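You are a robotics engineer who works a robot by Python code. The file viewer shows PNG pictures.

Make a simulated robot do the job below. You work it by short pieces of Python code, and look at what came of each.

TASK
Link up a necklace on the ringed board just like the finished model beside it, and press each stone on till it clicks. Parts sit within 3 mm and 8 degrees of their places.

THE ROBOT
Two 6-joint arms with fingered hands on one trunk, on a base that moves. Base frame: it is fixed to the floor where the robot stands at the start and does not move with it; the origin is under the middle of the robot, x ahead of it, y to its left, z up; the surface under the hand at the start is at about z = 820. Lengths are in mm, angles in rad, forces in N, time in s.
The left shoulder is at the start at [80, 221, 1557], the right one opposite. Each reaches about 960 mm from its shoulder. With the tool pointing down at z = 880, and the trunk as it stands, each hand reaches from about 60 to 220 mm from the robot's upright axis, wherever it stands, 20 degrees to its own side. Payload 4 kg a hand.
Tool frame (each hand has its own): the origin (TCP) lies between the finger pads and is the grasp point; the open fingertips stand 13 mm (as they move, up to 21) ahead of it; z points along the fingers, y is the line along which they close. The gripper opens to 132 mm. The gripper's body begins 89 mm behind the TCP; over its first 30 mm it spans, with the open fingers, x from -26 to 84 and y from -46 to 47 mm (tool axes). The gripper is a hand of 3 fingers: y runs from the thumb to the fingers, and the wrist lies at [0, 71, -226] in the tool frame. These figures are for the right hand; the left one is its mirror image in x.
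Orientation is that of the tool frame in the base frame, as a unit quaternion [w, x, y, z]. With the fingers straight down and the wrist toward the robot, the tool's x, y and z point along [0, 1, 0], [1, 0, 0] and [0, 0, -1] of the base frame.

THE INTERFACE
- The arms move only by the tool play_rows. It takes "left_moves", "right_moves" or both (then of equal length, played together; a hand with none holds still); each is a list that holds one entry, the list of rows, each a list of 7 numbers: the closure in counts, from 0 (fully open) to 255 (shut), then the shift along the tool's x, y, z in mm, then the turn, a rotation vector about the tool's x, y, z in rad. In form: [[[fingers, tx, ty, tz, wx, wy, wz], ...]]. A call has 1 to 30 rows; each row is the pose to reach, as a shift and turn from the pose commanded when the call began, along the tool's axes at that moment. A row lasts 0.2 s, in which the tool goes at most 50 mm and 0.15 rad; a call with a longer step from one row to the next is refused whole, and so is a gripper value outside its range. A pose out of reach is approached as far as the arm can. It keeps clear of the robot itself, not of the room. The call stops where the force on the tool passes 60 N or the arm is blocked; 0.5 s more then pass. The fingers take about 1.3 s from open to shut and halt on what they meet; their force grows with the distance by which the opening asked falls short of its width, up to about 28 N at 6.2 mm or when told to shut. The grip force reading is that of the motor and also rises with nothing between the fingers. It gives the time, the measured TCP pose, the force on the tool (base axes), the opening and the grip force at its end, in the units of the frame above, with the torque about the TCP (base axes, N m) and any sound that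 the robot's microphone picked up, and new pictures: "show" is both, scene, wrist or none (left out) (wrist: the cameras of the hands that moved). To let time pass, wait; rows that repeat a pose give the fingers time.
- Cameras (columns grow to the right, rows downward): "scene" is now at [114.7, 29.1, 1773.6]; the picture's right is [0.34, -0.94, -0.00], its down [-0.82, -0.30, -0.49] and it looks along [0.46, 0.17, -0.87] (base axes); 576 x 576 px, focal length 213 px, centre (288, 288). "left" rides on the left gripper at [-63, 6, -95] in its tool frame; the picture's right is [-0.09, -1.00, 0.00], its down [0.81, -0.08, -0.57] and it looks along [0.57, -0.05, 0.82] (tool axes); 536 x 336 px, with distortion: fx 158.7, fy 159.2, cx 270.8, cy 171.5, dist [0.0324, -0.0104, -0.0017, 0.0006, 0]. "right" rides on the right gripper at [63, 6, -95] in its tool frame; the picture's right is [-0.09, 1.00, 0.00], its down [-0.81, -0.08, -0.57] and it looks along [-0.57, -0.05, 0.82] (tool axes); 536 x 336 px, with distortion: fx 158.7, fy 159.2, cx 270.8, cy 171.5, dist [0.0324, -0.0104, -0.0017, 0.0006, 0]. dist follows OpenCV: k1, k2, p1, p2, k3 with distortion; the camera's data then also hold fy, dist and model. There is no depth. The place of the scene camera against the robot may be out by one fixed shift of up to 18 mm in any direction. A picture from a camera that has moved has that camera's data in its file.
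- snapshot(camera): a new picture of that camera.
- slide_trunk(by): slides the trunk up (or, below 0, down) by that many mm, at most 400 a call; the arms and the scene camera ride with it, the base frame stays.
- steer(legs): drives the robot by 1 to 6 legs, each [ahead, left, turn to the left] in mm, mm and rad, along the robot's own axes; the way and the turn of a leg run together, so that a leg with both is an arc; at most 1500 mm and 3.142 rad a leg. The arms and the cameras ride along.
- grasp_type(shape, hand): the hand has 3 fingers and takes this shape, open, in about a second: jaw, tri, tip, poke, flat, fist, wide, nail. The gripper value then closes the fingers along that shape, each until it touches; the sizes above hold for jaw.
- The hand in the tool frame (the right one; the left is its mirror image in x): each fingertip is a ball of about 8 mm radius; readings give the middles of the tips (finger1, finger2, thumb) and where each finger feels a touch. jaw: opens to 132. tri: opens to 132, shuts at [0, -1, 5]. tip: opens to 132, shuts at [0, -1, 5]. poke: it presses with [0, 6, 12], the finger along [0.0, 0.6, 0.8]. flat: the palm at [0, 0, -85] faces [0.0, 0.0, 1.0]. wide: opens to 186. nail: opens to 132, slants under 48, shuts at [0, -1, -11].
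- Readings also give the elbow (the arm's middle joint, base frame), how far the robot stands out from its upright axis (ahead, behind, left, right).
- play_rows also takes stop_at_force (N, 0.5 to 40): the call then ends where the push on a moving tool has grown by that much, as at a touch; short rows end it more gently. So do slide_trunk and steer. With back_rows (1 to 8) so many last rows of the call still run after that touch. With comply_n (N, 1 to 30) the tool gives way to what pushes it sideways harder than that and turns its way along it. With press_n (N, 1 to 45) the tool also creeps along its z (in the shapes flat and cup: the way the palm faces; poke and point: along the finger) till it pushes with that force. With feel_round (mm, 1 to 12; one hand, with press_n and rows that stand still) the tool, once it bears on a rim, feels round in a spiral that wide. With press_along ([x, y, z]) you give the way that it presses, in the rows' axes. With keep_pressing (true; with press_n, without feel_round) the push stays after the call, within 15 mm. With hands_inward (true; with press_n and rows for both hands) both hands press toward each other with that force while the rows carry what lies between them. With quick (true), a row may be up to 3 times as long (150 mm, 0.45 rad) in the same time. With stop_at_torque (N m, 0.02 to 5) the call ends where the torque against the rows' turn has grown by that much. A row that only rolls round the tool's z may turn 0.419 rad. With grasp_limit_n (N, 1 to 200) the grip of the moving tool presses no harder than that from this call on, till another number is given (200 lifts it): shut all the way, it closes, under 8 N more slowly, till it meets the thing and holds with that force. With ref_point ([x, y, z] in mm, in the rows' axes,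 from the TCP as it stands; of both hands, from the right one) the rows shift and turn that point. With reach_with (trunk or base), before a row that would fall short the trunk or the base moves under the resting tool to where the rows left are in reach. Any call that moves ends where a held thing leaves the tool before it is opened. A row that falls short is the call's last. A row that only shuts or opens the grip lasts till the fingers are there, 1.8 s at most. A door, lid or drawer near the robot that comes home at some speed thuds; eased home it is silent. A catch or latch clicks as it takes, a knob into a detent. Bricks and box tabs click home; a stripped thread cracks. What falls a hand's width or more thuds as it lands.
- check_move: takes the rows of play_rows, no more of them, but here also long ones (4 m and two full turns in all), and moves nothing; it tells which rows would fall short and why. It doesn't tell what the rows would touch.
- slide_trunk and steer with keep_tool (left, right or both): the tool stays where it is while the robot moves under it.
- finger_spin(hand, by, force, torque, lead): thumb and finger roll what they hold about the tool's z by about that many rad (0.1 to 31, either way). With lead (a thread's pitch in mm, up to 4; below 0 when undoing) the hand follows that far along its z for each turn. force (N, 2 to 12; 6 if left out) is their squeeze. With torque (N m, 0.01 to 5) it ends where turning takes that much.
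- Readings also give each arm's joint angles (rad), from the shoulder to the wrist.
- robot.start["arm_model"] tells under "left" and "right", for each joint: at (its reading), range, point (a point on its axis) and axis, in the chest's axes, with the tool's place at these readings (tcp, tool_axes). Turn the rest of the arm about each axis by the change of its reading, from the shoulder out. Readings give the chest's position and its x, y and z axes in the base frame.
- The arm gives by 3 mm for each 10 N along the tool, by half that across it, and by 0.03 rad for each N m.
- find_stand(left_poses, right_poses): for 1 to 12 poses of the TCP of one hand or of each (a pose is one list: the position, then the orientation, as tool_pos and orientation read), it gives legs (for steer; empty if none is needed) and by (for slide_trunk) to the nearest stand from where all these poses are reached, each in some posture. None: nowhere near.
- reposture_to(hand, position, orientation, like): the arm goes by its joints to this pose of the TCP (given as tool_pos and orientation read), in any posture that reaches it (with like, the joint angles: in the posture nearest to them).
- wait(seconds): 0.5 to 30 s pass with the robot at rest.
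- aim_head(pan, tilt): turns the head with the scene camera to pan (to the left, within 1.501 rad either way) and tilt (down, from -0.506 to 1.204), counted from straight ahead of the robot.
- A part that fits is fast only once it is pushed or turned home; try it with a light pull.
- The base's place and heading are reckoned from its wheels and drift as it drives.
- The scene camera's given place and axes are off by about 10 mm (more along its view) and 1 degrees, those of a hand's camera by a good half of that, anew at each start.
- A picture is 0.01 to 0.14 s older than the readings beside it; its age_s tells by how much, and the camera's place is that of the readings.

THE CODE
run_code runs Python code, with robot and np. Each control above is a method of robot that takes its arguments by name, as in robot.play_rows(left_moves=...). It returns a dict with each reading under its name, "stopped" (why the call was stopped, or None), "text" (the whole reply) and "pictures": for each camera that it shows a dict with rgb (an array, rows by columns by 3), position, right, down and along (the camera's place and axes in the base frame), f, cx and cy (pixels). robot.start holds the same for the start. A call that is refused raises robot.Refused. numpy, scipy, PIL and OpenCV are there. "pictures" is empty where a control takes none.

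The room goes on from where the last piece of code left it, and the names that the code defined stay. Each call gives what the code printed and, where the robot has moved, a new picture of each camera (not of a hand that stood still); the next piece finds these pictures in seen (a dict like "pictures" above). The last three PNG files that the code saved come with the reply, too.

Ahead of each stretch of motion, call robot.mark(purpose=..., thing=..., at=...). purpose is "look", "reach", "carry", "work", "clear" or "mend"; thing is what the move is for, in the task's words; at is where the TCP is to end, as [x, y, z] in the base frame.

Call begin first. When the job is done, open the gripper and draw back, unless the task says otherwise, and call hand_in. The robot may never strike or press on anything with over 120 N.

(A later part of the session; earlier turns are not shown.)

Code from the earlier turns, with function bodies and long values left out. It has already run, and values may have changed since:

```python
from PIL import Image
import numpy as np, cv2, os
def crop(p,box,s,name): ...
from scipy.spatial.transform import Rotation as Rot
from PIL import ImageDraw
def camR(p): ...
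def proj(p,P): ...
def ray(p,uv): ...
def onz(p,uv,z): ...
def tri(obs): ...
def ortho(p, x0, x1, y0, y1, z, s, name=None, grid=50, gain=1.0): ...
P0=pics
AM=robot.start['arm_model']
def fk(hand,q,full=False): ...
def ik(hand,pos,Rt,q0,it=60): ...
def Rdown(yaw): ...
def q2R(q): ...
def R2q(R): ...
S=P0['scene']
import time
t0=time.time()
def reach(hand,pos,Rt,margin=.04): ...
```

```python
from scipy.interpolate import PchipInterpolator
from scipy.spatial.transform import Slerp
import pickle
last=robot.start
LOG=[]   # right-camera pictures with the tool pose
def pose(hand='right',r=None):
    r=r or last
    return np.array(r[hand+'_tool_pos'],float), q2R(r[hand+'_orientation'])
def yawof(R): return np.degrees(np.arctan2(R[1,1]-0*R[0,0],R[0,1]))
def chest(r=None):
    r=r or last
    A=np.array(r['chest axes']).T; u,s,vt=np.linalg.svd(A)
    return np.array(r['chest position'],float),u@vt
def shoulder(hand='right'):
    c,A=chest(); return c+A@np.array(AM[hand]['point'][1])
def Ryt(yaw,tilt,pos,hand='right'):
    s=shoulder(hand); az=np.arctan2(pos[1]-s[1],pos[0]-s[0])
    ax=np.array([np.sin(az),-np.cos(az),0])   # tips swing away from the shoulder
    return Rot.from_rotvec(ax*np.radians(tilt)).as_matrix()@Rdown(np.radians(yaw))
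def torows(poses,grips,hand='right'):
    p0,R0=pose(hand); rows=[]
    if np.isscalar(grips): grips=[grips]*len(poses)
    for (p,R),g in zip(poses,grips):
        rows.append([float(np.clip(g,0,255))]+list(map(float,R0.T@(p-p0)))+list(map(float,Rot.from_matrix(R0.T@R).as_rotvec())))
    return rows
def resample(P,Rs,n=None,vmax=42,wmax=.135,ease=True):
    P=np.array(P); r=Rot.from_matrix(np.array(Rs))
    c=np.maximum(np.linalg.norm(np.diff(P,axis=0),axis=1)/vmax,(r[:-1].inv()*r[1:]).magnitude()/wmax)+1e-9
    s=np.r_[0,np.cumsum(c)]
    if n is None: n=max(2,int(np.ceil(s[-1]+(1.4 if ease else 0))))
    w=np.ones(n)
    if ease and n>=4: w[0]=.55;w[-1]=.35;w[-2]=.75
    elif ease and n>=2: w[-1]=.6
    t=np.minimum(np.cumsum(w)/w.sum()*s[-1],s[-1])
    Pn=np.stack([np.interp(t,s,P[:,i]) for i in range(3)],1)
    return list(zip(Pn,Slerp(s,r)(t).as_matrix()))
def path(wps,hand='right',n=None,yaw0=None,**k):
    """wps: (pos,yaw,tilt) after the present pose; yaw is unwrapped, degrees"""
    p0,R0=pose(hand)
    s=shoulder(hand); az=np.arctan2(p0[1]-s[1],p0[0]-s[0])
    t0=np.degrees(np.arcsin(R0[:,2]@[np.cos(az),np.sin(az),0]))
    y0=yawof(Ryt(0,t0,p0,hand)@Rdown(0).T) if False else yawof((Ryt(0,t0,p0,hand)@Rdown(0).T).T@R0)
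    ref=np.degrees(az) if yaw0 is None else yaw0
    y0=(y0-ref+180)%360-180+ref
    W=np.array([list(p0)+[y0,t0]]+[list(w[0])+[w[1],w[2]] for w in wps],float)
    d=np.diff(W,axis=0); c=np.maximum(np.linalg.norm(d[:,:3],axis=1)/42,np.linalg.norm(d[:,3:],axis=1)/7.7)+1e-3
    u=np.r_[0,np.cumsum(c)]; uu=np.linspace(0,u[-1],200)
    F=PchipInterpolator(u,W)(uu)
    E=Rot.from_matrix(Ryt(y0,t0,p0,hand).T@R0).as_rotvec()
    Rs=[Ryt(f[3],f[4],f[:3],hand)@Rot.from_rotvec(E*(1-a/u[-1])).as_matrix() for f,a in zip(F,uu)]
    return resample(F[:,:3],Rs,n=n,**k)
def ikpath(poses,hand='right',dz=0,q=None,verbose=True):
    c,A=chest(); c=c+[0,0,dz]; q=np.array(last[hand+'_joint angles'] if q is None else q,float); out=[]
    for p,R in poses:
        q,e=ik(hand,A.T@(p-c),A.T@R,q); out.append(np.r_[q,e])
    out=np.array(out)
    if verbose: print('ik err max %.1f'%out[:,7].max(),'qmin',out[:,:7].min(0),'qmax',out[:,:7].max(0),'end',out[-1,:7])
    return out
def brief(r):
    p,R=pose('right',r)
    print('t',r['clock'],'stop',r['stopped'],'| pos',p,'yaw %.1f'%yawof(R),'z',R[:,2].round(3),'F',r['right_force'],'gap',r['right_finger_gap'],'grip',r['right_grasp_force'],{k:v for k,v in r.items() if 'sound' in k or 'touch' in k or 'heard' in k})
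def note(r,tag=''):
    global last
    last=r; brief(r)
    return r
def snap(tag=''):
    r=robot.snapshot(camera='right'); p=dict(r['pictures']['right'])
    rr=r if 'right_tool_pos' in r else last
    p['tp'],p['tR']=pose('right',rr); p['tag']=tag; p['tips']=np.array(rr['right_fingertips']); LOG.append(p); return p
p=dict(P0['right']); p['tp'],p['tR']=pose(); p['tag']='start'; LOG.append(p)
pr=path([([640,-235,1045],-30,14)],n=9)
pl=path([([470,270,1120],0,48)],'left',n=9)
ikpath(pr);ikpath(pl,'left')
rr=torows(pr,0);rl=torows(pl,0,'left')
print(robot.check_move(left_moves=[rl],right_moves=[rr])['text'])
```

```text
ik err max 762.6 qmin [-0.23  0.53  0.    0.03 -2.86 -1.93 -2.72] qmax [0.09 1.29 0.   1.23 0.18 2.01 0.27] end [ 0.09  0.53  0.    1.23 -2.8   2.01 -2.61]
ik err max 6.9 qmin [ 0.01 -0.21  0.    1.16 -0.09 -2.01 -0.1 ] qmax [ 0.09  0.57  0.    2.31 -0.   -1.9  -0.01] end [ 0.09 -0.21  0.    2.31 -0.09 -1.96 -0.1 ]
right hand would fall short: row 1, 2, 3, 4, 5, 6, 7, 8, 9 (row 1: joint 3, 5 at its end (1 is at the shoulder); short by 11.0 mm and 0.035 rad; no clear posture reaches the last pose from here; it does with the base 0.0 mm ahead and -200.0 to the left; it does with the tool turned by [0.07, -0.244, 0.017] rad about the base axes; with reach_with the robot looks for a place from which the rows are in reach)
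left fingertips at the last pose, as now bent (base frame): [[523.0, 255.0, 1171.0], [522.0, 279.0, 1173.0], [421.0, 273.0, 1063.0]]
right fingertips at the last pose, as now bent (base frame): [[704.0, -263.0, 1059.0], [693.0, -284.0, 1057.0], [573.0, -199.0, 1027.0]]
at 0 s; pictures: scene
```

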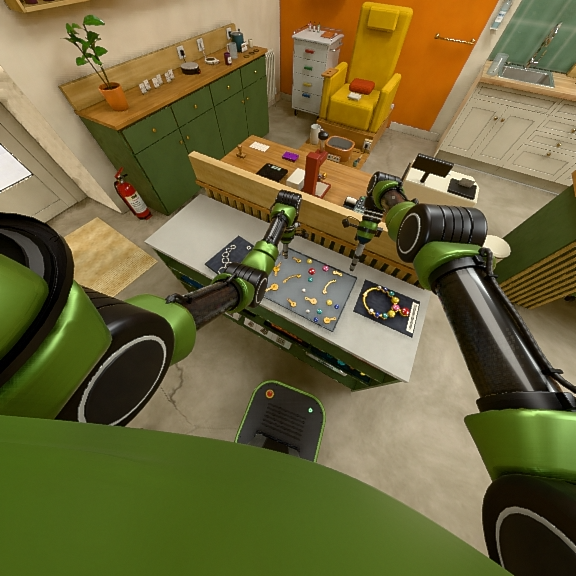

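```python
def ikpath(poses,hand='right',dz=0,q=None,verbose=True):
    c,A=chest(); q0=np.array(last[hand+'_joint angles'],float)
    p0,R0=pose(hand); off=fk(hand,q0)[0]-A.T@(p0-c)
    c=c+[0,0,dz]; q=q0.copy() if q is None else np.array(q,float); out=[]
    for p,R in poses:
        q,e=ik(hand,A.T@(p-c)+off,A.T@R,q); out.append(np.r_[q,e])
    out=np.array(out)
    if verbose: print('ik err max %.1f'%out[:,7].max(),'qmin',out[:,:7].min(0),'qmax',out[:,:7].max(0),'end',out[-1,:7])
    return out
pr=path([([660,-130,1105],-15,12),([630,-240,1045],-35,16)],n=9)
pl=path([([470,270,1120],0,56)],'left',n=9)
print(ikpath(pr));ikpath(pl,'left')
rr=torows(pr,0);rl=torows(pl,0,'left')
print(robot.check_move(left_moves=[rl],right_moves=[rr])['text'])
```

```text
ik err max 772.3 qmin [-0.19  0.46  0.    0.43 -2.86  1.92 -2.73] qmax [ 0.11  1.14  0.    1.36 -0.49  2.01 -0.32] end [ 0.11  0.46  0.    1.36 -2.74  2.01 -2.53]
[[ -0.17   1.14   0.     0.43  -0.49   1.92  -0.32 772.33]
 [ -0.19   0.84   0.     0.94  -2.86   2.01  -2.73 123.08]
 [ -0.15   0.74   0.     1.11  -2.84   2.01  -2.68 122.46]
 [ -0.1    0.65   0.     1.23  -2.81   2.01  -2.63 114.01]
 [ -0.05   0.59   0.     1.3   -2.79   2.01  -2.6  101.4 ]
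 [  0.     0.54   0.     1.34  -2.77   2.01  -2.57  85.34]
 [  0.05   0.49   0.     1.36  -2.76   2.01  -2.55  67.99]
 [  0.09   0.47   0.     1.36  -2.75   2.01  -2.54  54.94]
 [  0.11   0.46   0.     1.36  -2.74   2.01  -2.53  48.97]]
ik err max 0.1 qmin [ 0.   -0.32  0.    1.2  -0.09 -1.97 -0.08] qmax [ 0.09  0.55  0.    2.35 -0.   -1.75 -0.  ] end [ 0.09 -0.32  0.    2.35 -0.09 -1.75 -0.08]
right hand would fall short: row 1, 2, 3, 4, 5, 6, 7, 8, 9 (row 1: joint 3, 5 at its end (1 is at the shoulder); short by 10.0 mm and 0.052 rad; no clear posture reaches the last pose from here; it does with the base -71.0 mm ahead and -71.0 to the left; it does with the tool turned by [0.035, -0.262, 0.017] rad about the base axes; with reach_with the robot looks for a place from which the rows are in reach)
left fingertips at the last pose, as now bent (base frame): [[515.0, 254.0, 1178.0], [514.0, 278.0, 1180.0], [429.0, 274.0, 1057.0]]
right fingertips at the last pose, as now bent (base frame): [[691.0, -274.0, 1061.0], [678.0, -294.0, 1058.0], [567.0, -199.0, 1026.0]]
at 0 s; pictures: scene
```

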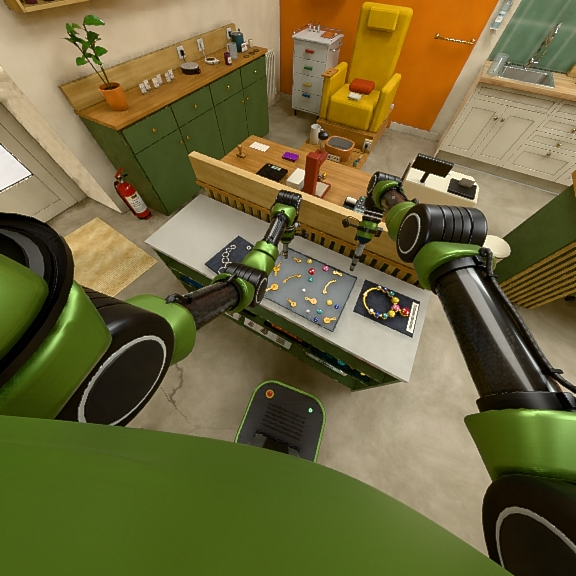

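```python
def ikfree(hand,pos,Rt,q0,it=40):
    q=np.array(q0,float)
    for k in range(it):
        p,R,pts,axs=fk(hand,q,True)
        e=np.r_[pos-p,300*Rot.from_matrix(Rt@R.T).as_rotvec()]
        if np.linalg.norm(e)<.2: break
        J=np.vstack([np.cross(axs,p-pts).T,300*axs.T])
        dq=J.T@np.linalg.solve(J@J.T+100*np.eye(6),e)
        m=np.abs(dq).max()
        if m>.3:dq*=.3/m
        q=q+dq; q[3]=max(q[3],.25)
    return q,np.linalg.norm(e)
def ikpath(poses,hand='right',dz=0,q=None,verbose=True):
    c,A=chest(); q0=np.array(last[hand+'_joint angles'],float)
    p0,R0=pose(hand); off=fk(hand,q0)[0]-A.T@(p0-c)
    c=c+[0,0,dz]; q=q0.copy() if q is None else np.array(q,float); out=[]
    for p,R in poses:
        q,e=ikfree(hand,A.T@(p-c)+off,A.T@R,q); out.append(np.r_[q,e])
    out=np.array(out)
    if verbose: print('ik err max %.1f'%out[:,7].max(),'qmin',out[:,:7].min(0),'qmax',out[:,:7].max(0),'end',out[-1,:7])
    return out
def jpath(qt,hand='right',n=None):
    c,A=chest(); q0=np.array(last[hand+'_joint angles'],float); p0,R0=pose(hand)
    f0,G0=fk(hand,q0); off=A.T@(p0-c)-f0; E=G0.T@A.T@R0
    P=[];Rs=[]
    for t in np.linspace(0,1,60):
        f,G=fk(hand,q0+(qt-q0)*t); P.append(c+A@(f+off)); Rs.append(A@G@E)
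    return resample(P,Rs,n=n)
for tilt in [20,28,35]:
    tp=np.array([640,-240,1045.])
    o=ikpath([(tp,Ryt(-35,tilt,tp))],q=[0,.7,0,.8,.3,-1.8,.5])
tp=np.array([650,-240,1045.])
o=ikpath([(tp,Ryt(-35,28,tp))],q=[0,.7,0,.8,.3,-1.8,.5])
pr=jpath(o[0,:7],n=10); print(np.array([p for p,R in pr]))
pl=path([([470,270,1120],0,56)],'left',n=10)
rr=torows(pr,0);rl=torows(pl,0,'left')
print(robot.check_move(left_moves=[rl],right_moves=[rr])['text'])
```

```text
ik err max 0.1 qmin [ 0.11  0.44  0.    1.38  0.39 -2.07  0.58] qmax [ 0.11  0.44  0.    1.38  0.39 -2.07  0.58] end [ 0.11  0.44  0.    1.38  0.39 -2.07  0.58]
ik err max 0.0 qmin [ 0.11  0.35  0.    1.5   0.38 -1.98  0.54] qmax [ 0.11  0.35  0.    1.5   0.38 -1.98  0.54] end [ 0.11  0.35  0.    1.5   0.38 -1.98  0.54]
ik err max 0.1 qmin [ 0.12  0.27  0.    1.59  0.37 -1.87  0.49] qmax [ 0.12  0.27  0.    1.59  0.37 -1.87  0.49] end [ 0.12  0.27  0.    1.59  0.37 -1.87  0.49]
ik err max 0.0 qmin [ 0.11  0.37  0.    1.46  0.38 -1.96  0.53] qmax [ 0.11  0.37  0.    1.46  0.38 -1.96  0.53] end [ 0.11  0.37  0.    1.46  0.38 -1.96  0.53]
[[ 691.8   -60.28 1118.6 ]
 [ 705.56  -78.62 1099.95]
 [ 715.26 -100.09 1082.14]
 [ 719.57 -124.16 1066.22]
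 [ 717.62 -149.04 1053.64]
 [ 709.35 -173.91 1044.89]
 [ 694.88 -198.04 1040.35]
 [ 675.16 -219.99 1040.34]
 [ 658.28 -234.1  1043.06]
 [ 650.   -240.   1045.  ]]
every row is in reach
left fingertips at the last pose, as now bent (base frame): [[515.0, 254.0, 1178.0], [514.0, 278.0, 1180.0], [429.0, 274.0, 1057.0]]
right fingertips at the last pose, as now bent (base frame): [[707.0, -274.0, 1075.0], [695.0, -294.0, 1069.0], [593.0, -199.0, 1014.0]]
at 0 s; pictures: scene
```

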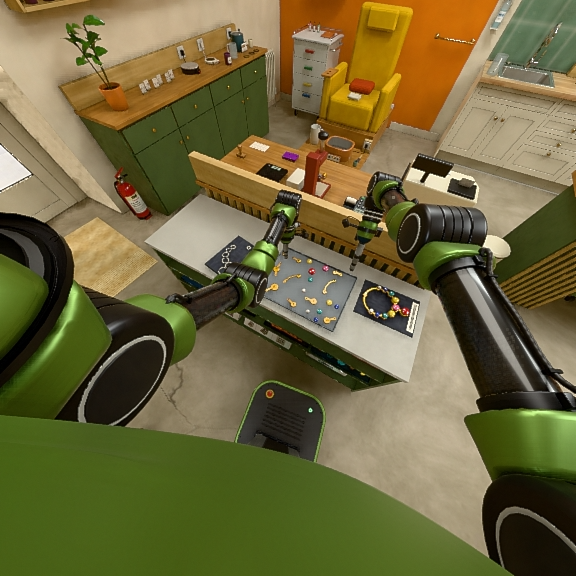

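```python
tp=np.array([665,-265,1045.])
o=ikpath([(tp,Ryt(-75,17,tp))],q=[0,.7,0,.8,.3,-1.8,.9])
pr=jpath(o[0,:7],n=12); print(np.array([p for p,R in pr]))
pl=path([([470,270,1120],0,56)],'left',n=12)
rr=torows(pr,0);rl=torows(pl,0,'left')
c=robot.check_move(left_moves=[rl],right_moves=[rr]); print(c['text'])
if 'every row' in c['text']:
    robot.mark(purpose='look',thing='finished model',at=[665,-265,905])
    r=note(robot.play_rows(left_moves=[rl],right_moves=[rr]))
    print(r['text'])
    snap('model high')
    if r['stopped'] is None:
        r=note(robot.slide_trunk(by=-140)); print(r['text'])
        p=snap('model'); crop(p,(100,0,440,300),4,'a.png')
```

```text
ik err max 0.0 qmin [ 0.2   0.46  0.    1.32  0.67 -1.79  1.16] qmax [ 0.2   0.46  0.    1.32  0.67 -1.79  1.16] end [ 0.2   0.46  0.    1.32  0.67 -1.79  1.16]
[[ 692.32  -61.53 1119.79]
 [ 706.75  -81.   1104.21]
 [ 717.54 -101.74 1090.16]
 [ 724.6  -123.36 1077.71]
 [ 727.8  -145.44 1066.96]
 [ 727.16 -167.56 1057.99]
 [ 722.62 -189.29 1050.93]
 [ 714.26 -210.2  1045.89]
 [ 702.13 -229.84 1043.05]
 [ 686.36 -247.77 1042.56]
 [ 672.24 -259.84 1043.87]
 [ 665.   -265.   1045.  ]]
every row is in reach
left fingertips at the last pose, as now bent (base frame): [[515.0, 254.0, 1178.0], [514.0, 278.0, 1180.0], [429.0, 274.0, 1057.0]]
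right fingertips at the last pose, as now bent (base frame): [[691.0, -335.0, 1053.0], [669.0, -341.0, 1046.0], [643.0, -194.0, 1036.0]]
t 3.8 stop None | pos [ 661.  -265.4 1047. ] yaw -75.6 z [ 0.29 -0.02 -0.96] F [1.2, 0.6, -0.3] gap 131.9 grip 0.1 {}
clock: 3.8
left_tool_pos: [468.3, 269.3, 1119.9]
left_orientation: [0.286, 0.624, 0.624, 0.372]
left_force: [0.9, -0.9, 0.4]
left_moment: [0.02, -0.01, 0.01]
left_finger_gap: 131.7
left_grasp_force: 0.0
left_shape: jaw
left_fingertips: [[-12.1, 73.7, 5.3], [11.5, 74.1, 4.9], [-0.4, -74.2, 3.9]]
left_joint angles: [0.091, -0.323, 0.0, 2.349, -0.093, -1.744, -0.08]
left_elbow: [-0.5, 211.5, 1189.6]
right_tool_pos: [661.0, -265.4, 1047.0]
right_orientation: [0.028, 0.981, 0.13, 0.144]
right_force: [1.2, 0.6, -0.3]
right_moment: [-0.02, 0.02, -0.01]
right_finger_gap: 131.9
right_grasp_force: 0.1
right_shape: jaw
right_fingertips: [[12.5, 73.9, 5.2], [-12.5, 74.2, 4.9], [0.1, -74.9, 4.6]]
right_joint angles: [0.202, 0.454, 0.0, 1.328, 0.672, -1.794, 1.155]
right_elbow: [272.4, -259.8, 1236.9]
left joints allow a turn about the tool's z of: [2.793, -1.571]
right joints allow a turn about the tool's z of: [1.745, -0.524]
trunk travel left (down, up): [-809.0, 31.0]
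robot x, y, heading: [1.6, -0.4, -0.001]
stands out: [712.0, 290.0, 298.0, 388.0]
chest position: [3.2, -1.5, 1555.8]
chest axes: [[1.0, 0.0, -0.0021], [0.0, 1.0, 0.0002], [0.0021, -0.0002, 1.0]]
head pan, tilt: [0.349, 1.054]
t 6.0 stop None | pos [ 660.2 -266.4  907.7] yaw -75.7 z [ 0.29 -0.02 -0.96] F [0.0, 1.4, -0.1] gap 131.9 grip 0.0 {}
clock: 6.0
left_tool_pos: [467.5, 270.0, 981.4]
left_orientation: [0.288, 0.625, 0.623, 0.372]
left_force: [-0.2, -0.3, -0.2]
left_moment: [0.0, 0.02, 0.03]
left_finger_gap: 131.7
left_grasp_force: 0.1
left_shape: jaw
left_fingertips: [[-12.1, 73.7, 5.3], [11.5, 74.1, 4.9], [-0.4, -74.2, 3.9]]
left_joint angles: [0.089, -0.323, 0.0, 2.353, -0.094, -1.747, -0.08]
left_elbow: [-2.3, 211.7, 1050.1]
right_tool_pos: [660.2, -266.4, 907.7]
right_orientation: [0.028, 0.981, 0.13, 0.145]
right_force: [0.0, 1.4, -0.1]
right_moment: [-0.02, -0.02, -0.01]
right_finger_gap: 131.9
right_grasp_force: 0.0
right_shape: jaw
right_fingertips: [[12.5, 73.9, 5.2], [-12.5, 74.2, 4.9], [0.1, -74.9, 4.6]]
right_joint angles: [0.202, 0.452, 0.0, 1.333, 0.674, -1.798, 1.157]
right_elbow: [274.3, -260.9, 1095.5]
trunk travel left (down, up): [-669.0, 171.0]
robot x, y, heading: [1.6, -0.4, -0.001]
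stands out: [711.0, 290.0, 298.0, 388.0]
chest position: [5.1, -0.2, 1416.6]
chest axes: [[1.0, 0.0, -0.0022], [0.0, 1.0, 0.0002], [0.0022, -0.0002, 1.0]]
head pan, tilt: [0.349, 1.054]
at 6 s; pictures: scene, right, left, a.png
```

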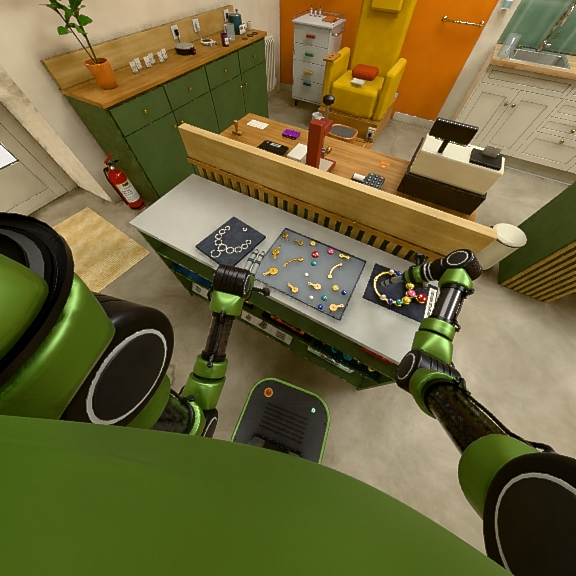

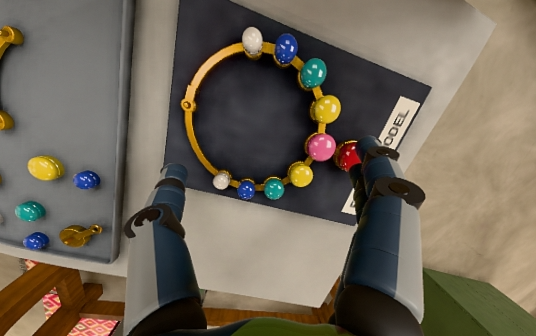

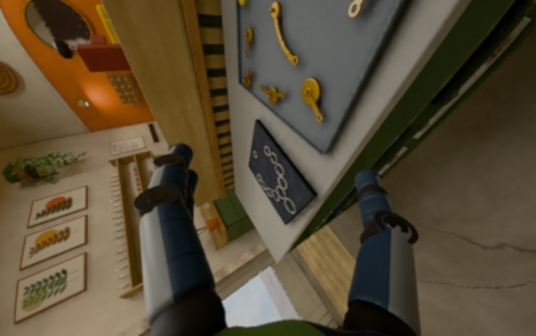

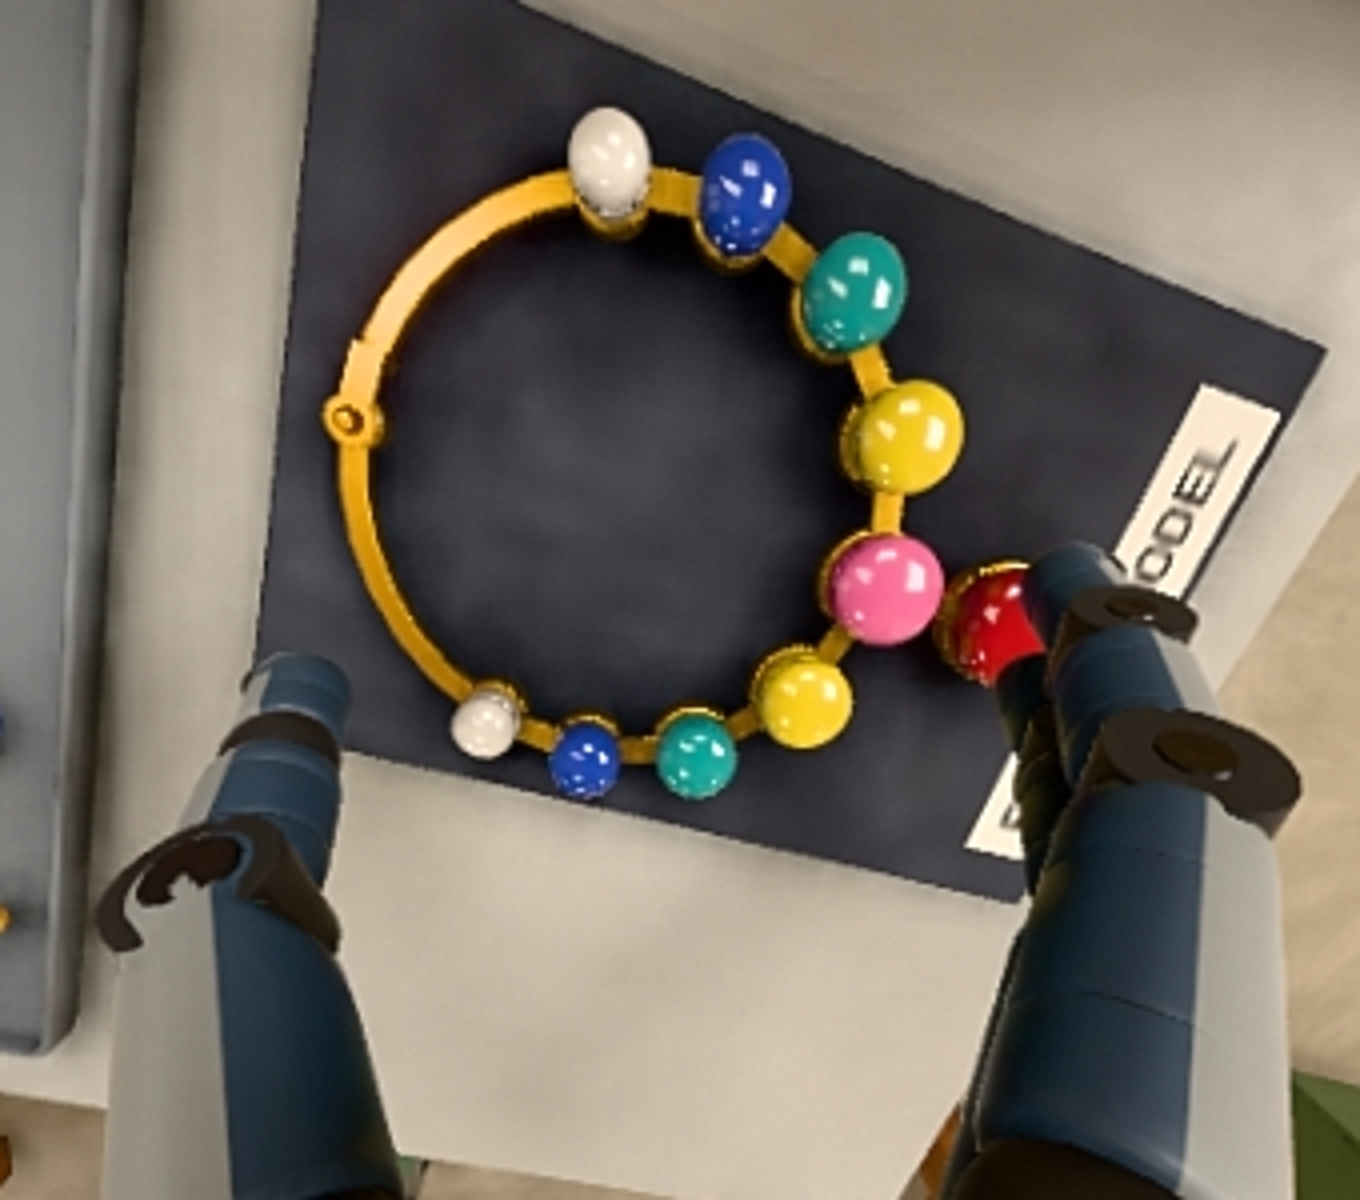

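```python
p=LOG[-1]
crop(p,(0,10,130,270),6,'a.png')
crop(p,(170,10,350,140),8,'b.png')
crop(seen['left'],(230,0,380,240),6,'c.png')
print(r.keys())
for p in LOG:
    print(p['tag'],p['tR'].T@(p['position']-p['tp']),(camR(p)@p['tR']).round(4).tolist())
```

```text
dict_keys(['stopped', 'text', 'clock', 'left_tool_pos', 'left_orientation', 'left_force', 'left_moment', 'left_finger_gap', 'left_grasp_force', 'left_shape', 'left_fingertips', 'left_joint angles', 'left_elbow', 'right_tool_pos', 'right_orientation', 'right_force', 'right_moment', 'right_finger_gap', 'right_grasp_force', 'right_shape', 'right_fingertips', 'right_joint angles', 'right_elbow', 'trunk travel left (down, up)', 'robot x, y, heading', 'stands out', 'chest position', 'chest axes', 'head pan, tilt', 'pictures'])
start [ 62.16   4.59 -96.41] [[-0.0946, 0.9955, 0.002], [-0.8137, -0.0762, -0.5762], [-0.5735, -0.0561, 0.8173]]
model high [ 63.1    5.35 -95.56] [[-0.0939, 0.9956, 0.0005], [-0.8151, -0.0766, -0.5742], [-0.5716, -0.0543, 0.8187]]
model [ 63.87   5.01 -95.62] [[-0.0923, 0.9957, -0.0011], [-0.8135, -0.076, -0.5765], [-0.5742, -0.0524, 0.8171]]
at 6 s; pictures: a.png, b.png, c.png
```

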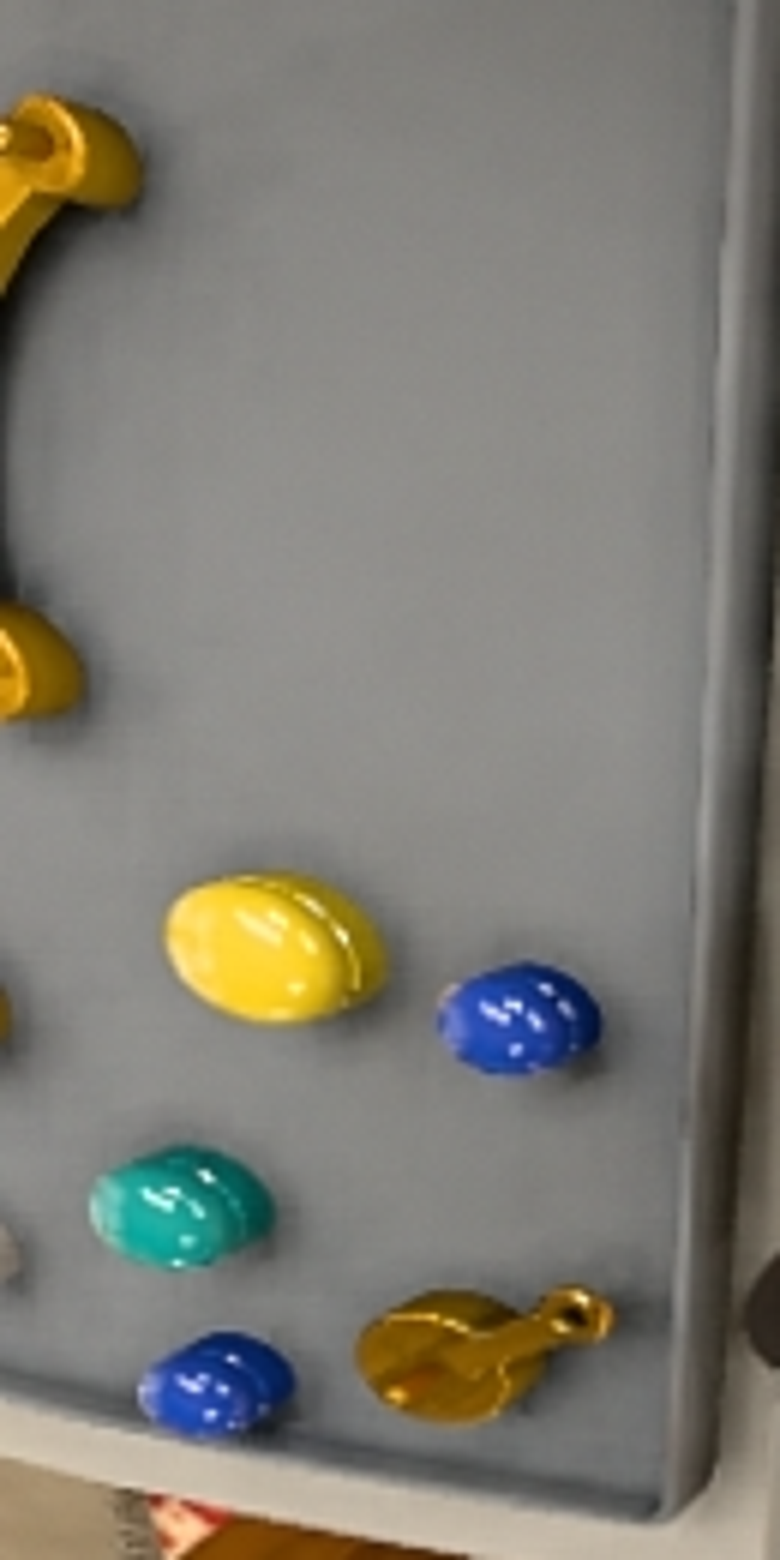

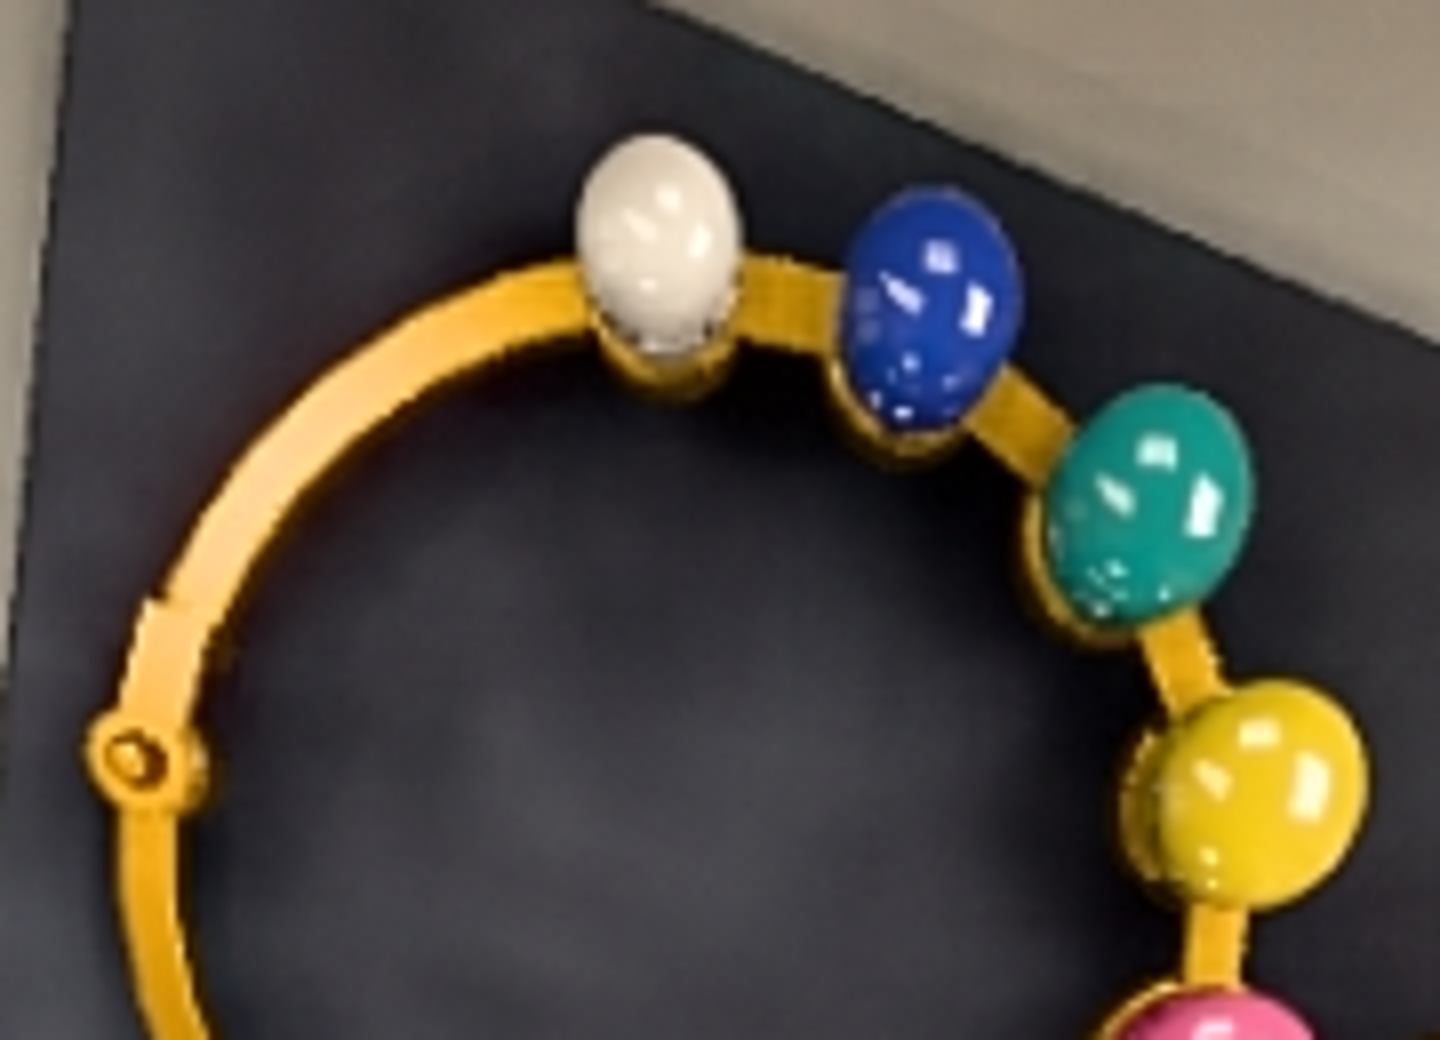

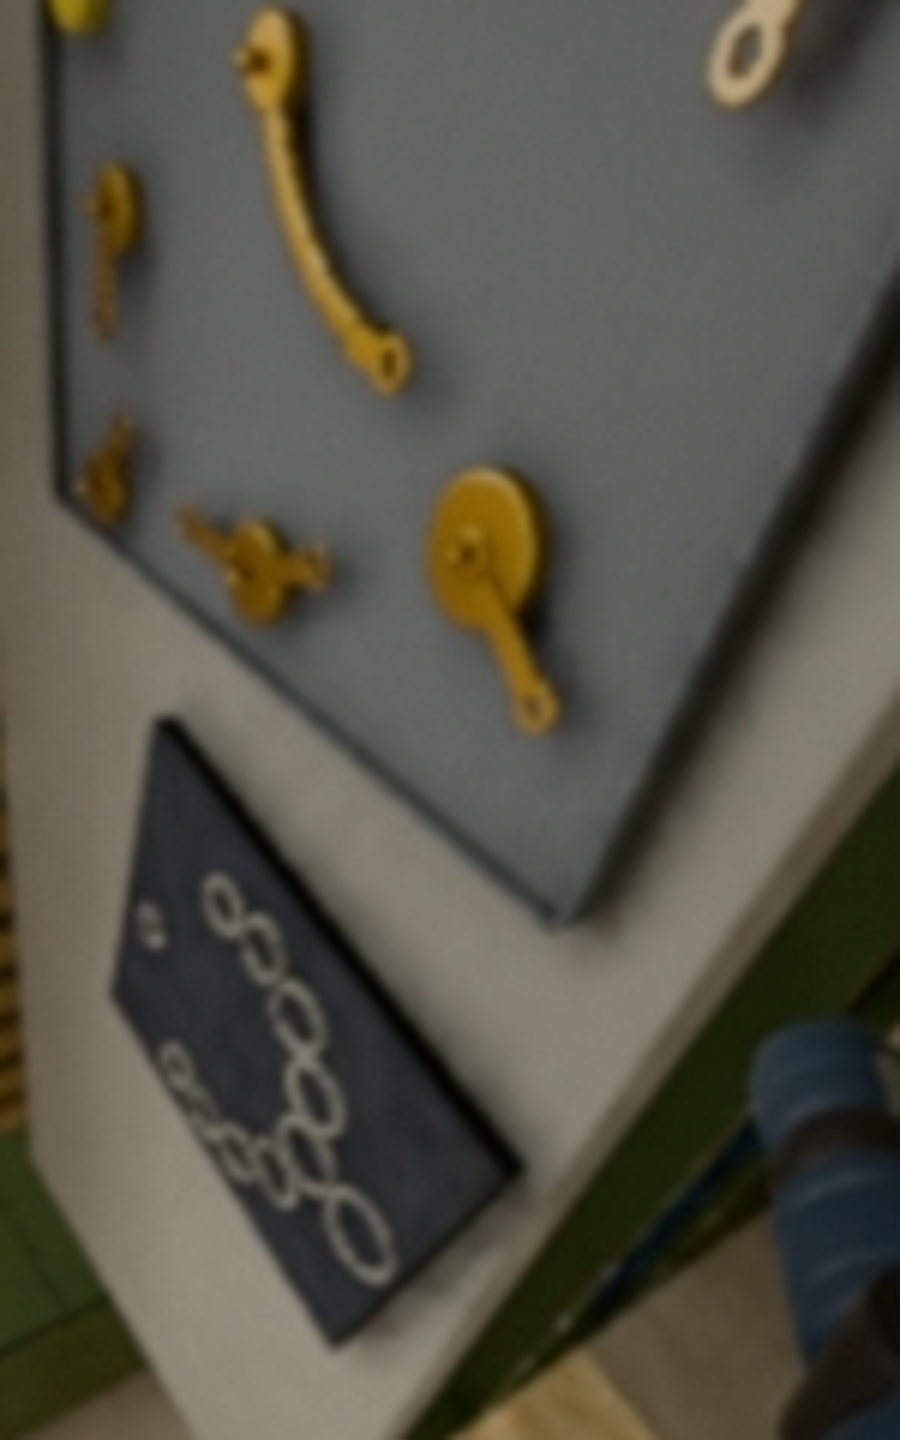

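```python
robot.mark(purpose='reach',thing='first arc link',at=[700,-10,915])
r=note(robot.grasp_type(shape='nail',hand='right')); print(r['right_fingertips'])
def go(wps,g,check=True,hand='right',n=None,**k):
    ps=path(wps,n=n) if not isinstance(wps[0][1],np.ndarray) else wps
    if callable(g): g=g(len(ps))
    rows=torows(ps,g)
    if check:
        ikpath(ps)
        c=robot.check_move(right_moves=[rows])
        if 'every row' not in c['text']:
            print(c['text']); raise RuntimeError('out of reach')
    return note(robot.play_rows(right_moves=[rows],**k))
r=go([([680,-140,920],-105,10),([695,-20,915],-132,7)],170); print(r['right_fingertips'])
p=snap('arcA pre-drive'); crop(p,(0,0,536,336),2.6,'a.png')
```

```text
t 6.9 stop None | pos [ 660.1 -265.3  906.4] yaw -75.6 z [ 0.29 -0.02 -0.96] F [-0.7, 0.4, 0.2] gap 131.9 grip 0.1 {}
[[12.5, 73.9, 5.2], [-12.5, 74.2, 4.9], [0.1, -74.9, 4.6]]
ik err max 0.0 qmin [-0.25  0.46  0.    1.25  0.42 -1.76  1.25] qmax [ 0.18  0.51  0.    1.35  0.73 -1.07  2.46] end [-0.25  0.51  0.    1.25  0.42 -1.07  2.46]
t 9.9 stop None | pos [697.  -21.5 916.5] yaw -131.7 z [ 0.12  0.04 -0.99] F [-0.2, -0.9, -0.2] gap 43.5 grip 0.1 {}
[[12.0, 30.2, -9.8], [-11.6, 30.0, -9.4], [-0.3, -30.9, -11.7]]
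at 10 s; pictures: scene, right, a.png
```

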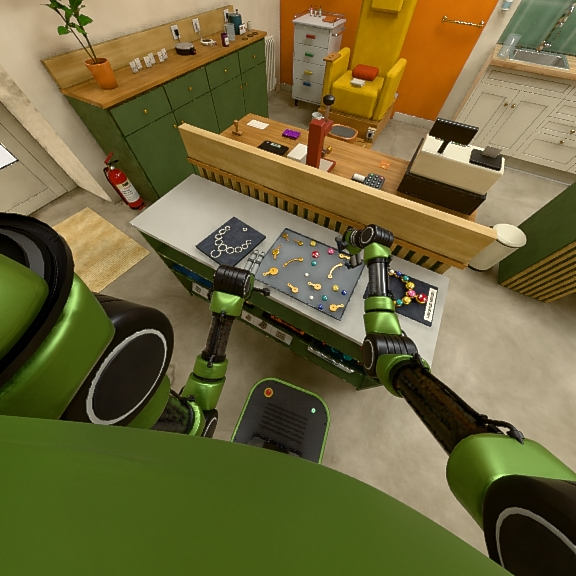

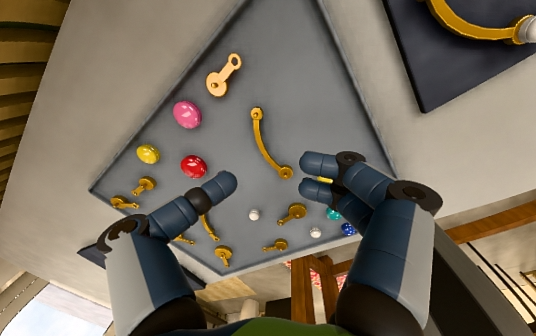

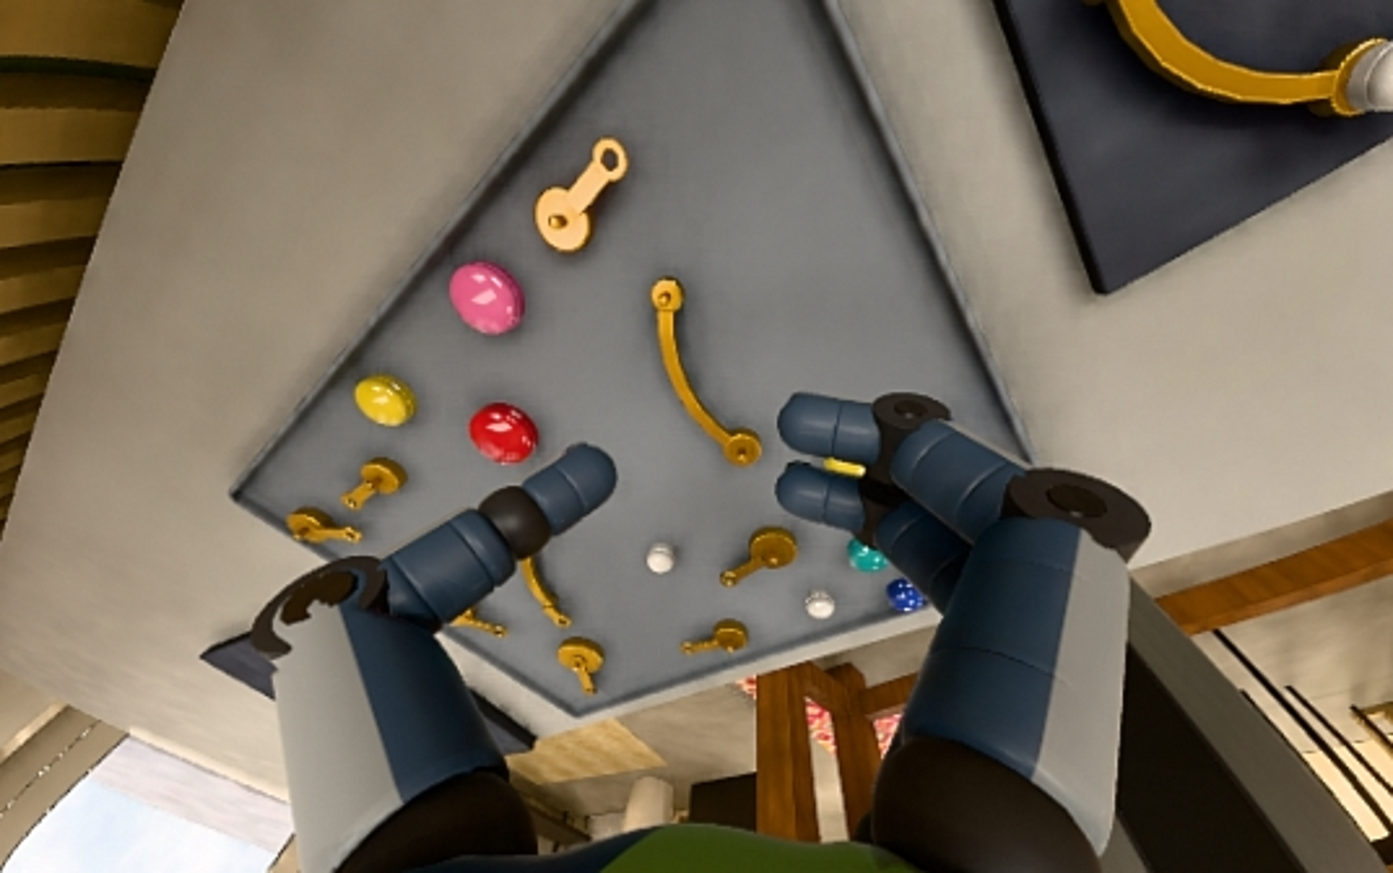

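```python
robot.mark(purpose='reach',thing='first arc link',at=[697,-21,916])
r=note(robot.steer(legs=[[212,500,0]],keep_tool='right')); print(r['text'])
p=snap('arcA post-drive'); crop(p,(0,0,536,336),2.6,'a.png')
```

```text
t 21.2 stop None | pos [687.3 -35.1 916.6] yaw -133.3 z [ 0.12  0.04 -0.99] F [0.1, -0.9, 0.2] gap 43.5 grip 0.0 {}
clock: 21.2
left_tool_pos: [687.0, 755.6, 979.4]
left_orientation: [0.291, 0.632, 0.617, 0.368]
left_force: [-0.1, -0.2, -0.1]
left_moment: [0.03, -0.03, -0.01]
left_finger_gap: 131.7
left_grasp_force: 0.1
left_shape: jaw
left_fingertips: [[-12.1, 73.7, 5.3], [11.5, 74.1, 4.9], [-0.4, -74.2, 3.9]]
left_joint angles: [0.091, -0.321, 0.0, 2.347, -0.094, -1.744, -0.08]
left_elbow: [212.2, 708.3, 1049.2]
right_tool_pos: [687.3, -35.1, 916.6]
right_orientation: [-0.039, 0.927, -0.37, 0.048]
right_force: [0.1, -0.9, 0.2]
right_moment: [0.02, 0.01, -0.04]
right_finger_gap: 43.5
right_grasp_force: 0.0
right_shape: nail
right_fingertips: [[12.0, 30.2, -9.8], [-11.6, 30.0, -9.4], [-0.3, -30.9, -11.7]]
right_joint angles: [0.831, 0.307, 0.0, 1.56, 0.834, -1.796, 1.682]
right_elbow: [388.9, 161.8, 1072.5]
trunk travel left (down, up): [-669.0, 171.0]
robot x, y, heading: [213.3, 493.1, -0.025]
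stands out: [540.0, 290.0, 297.0, 649.0]
chest position: [216.3, 495.6, 1416.7]
chest axes: [[0.9998, -0.021, -0.0013], [0.021, 0.9998, 0.001], [0.0013, -0.001, 1.0]]
head pan, tilt: [0.349, 1.054]
at 21 s; pictures: scene, right, left, a.png
```

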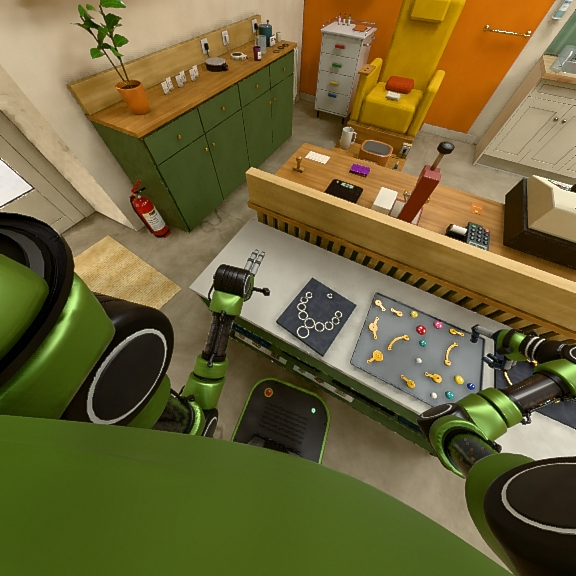

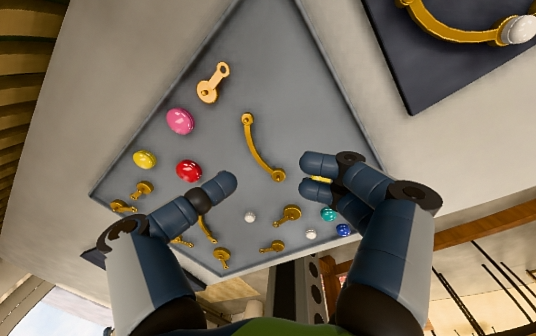

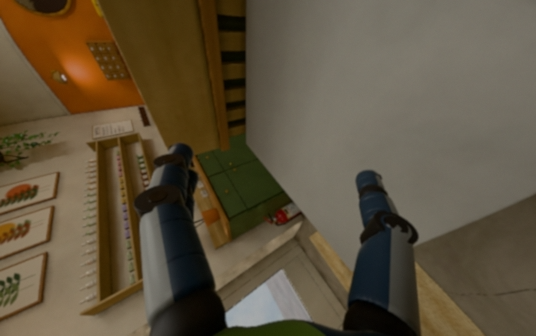

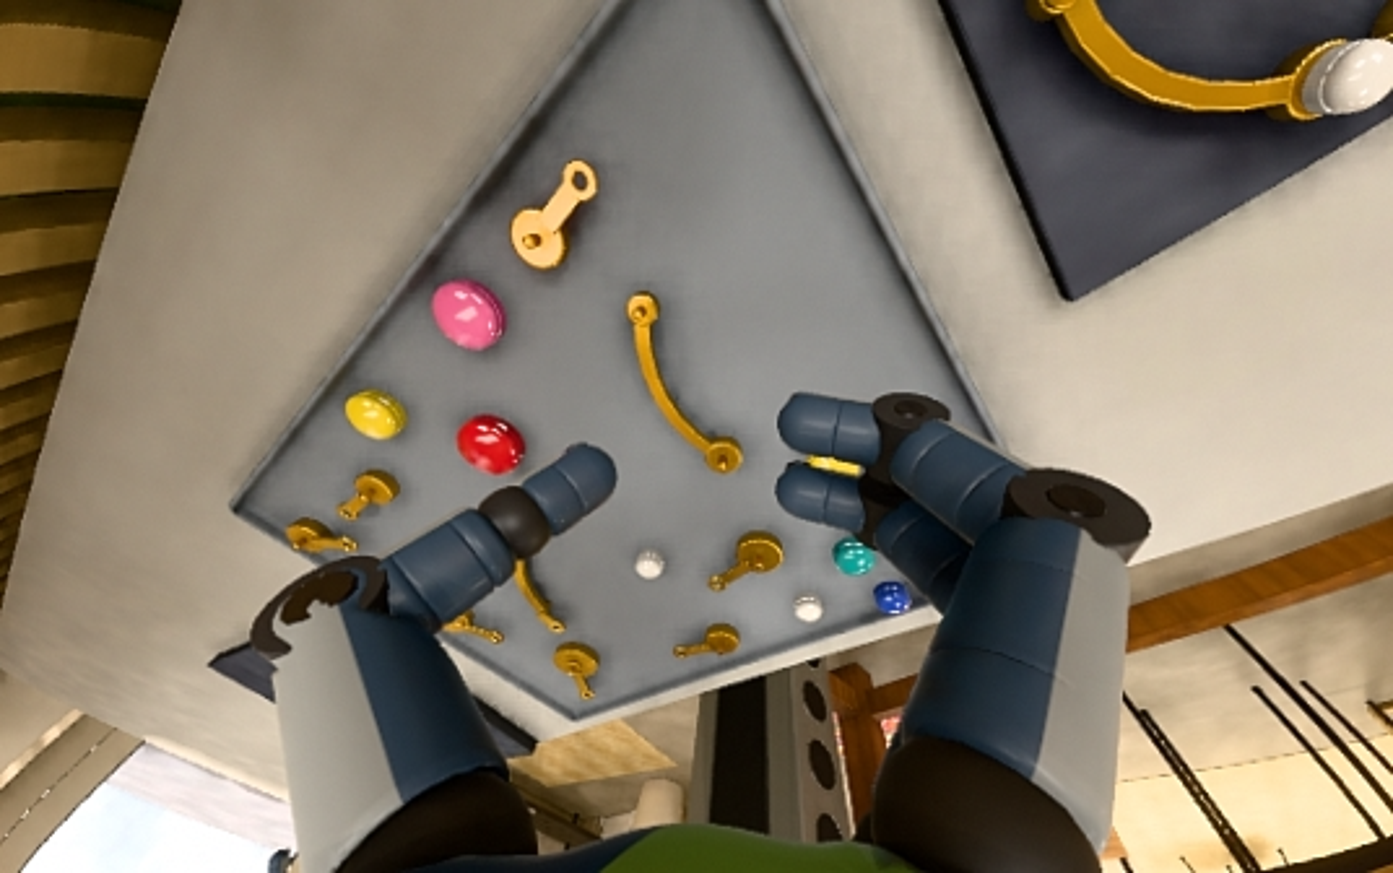

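```python
def zoom(p,box,s,name=None,step=10,pts=None,gain=1.,lines=None):
    x0,y0,x1,y1=box
    im=p['rgb'] if isinstance(p,dict) else p
    u=x0+(np.arange(int((x1-x0)*s))+.5)/s; v=y0+(np.arange(int((y1-y0)*s))+.5)/s
    U,V=np.meshgrid(u.astype(np.float32),v.astype(np.float32))
    I=Image.fromarray(np.clip(cv2.remap(im,U,V,cv2.INTER_CUBIC)*gain,0,255).astype(np.uint8)); d=ImageDraw.Draw(I,'RGBA')
    if step:
        for x in range(int(np.ceil(x0/step)*step),int(x1),step):
            d.line([((x-x0)*s,0),((x-x0)*s,8)],fill=(0,255,255,255)); d.text(((x-x0)*s+2,8),str(x),fill=(0,255,255,255))
        for y in range(int(np.ceil(y0/step)*step),int(y1),step):
            d.line([(0,(y-y0)*s),(8,(y-y0)*s)],fill=(0,255,255,255)); d.text((10,(y-y0)*s-5),str(y),fill=(0,255,255,255))
    if pts is not None:
        for x,y in np.reshape(pts,(-1,2)):
            X,Y=(x-x0)*s-.5,(y-y0)*s-.5; d.ellipse([X-1.3,Y-1.3,X+1.3,Y+1.3],fill=(255,0,0,255))
    if lines is not None:
        for L in lines:
            d.line([((x-x0)*s-.5,(y-y0)*s-.5) for x,y in L],fill=(255,0,0,200),width=1)
    if name: I.save(name)
    return I
print([p['tag'] for p in LOG])
zoom(LOG[0],(160,0,340,220),6,'a.png',20)
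zoom(LOG[1],(100,40,380,240),5,'b.png',20)
zoom(LOG[3],(180,40,320,200),8,'c.png',10)
```

```text
['start', 'model high', 'model', 'arcA pre-drive', 'arcA post-drive']
at 21 s; pictures: a.png, b.png, c.png
```

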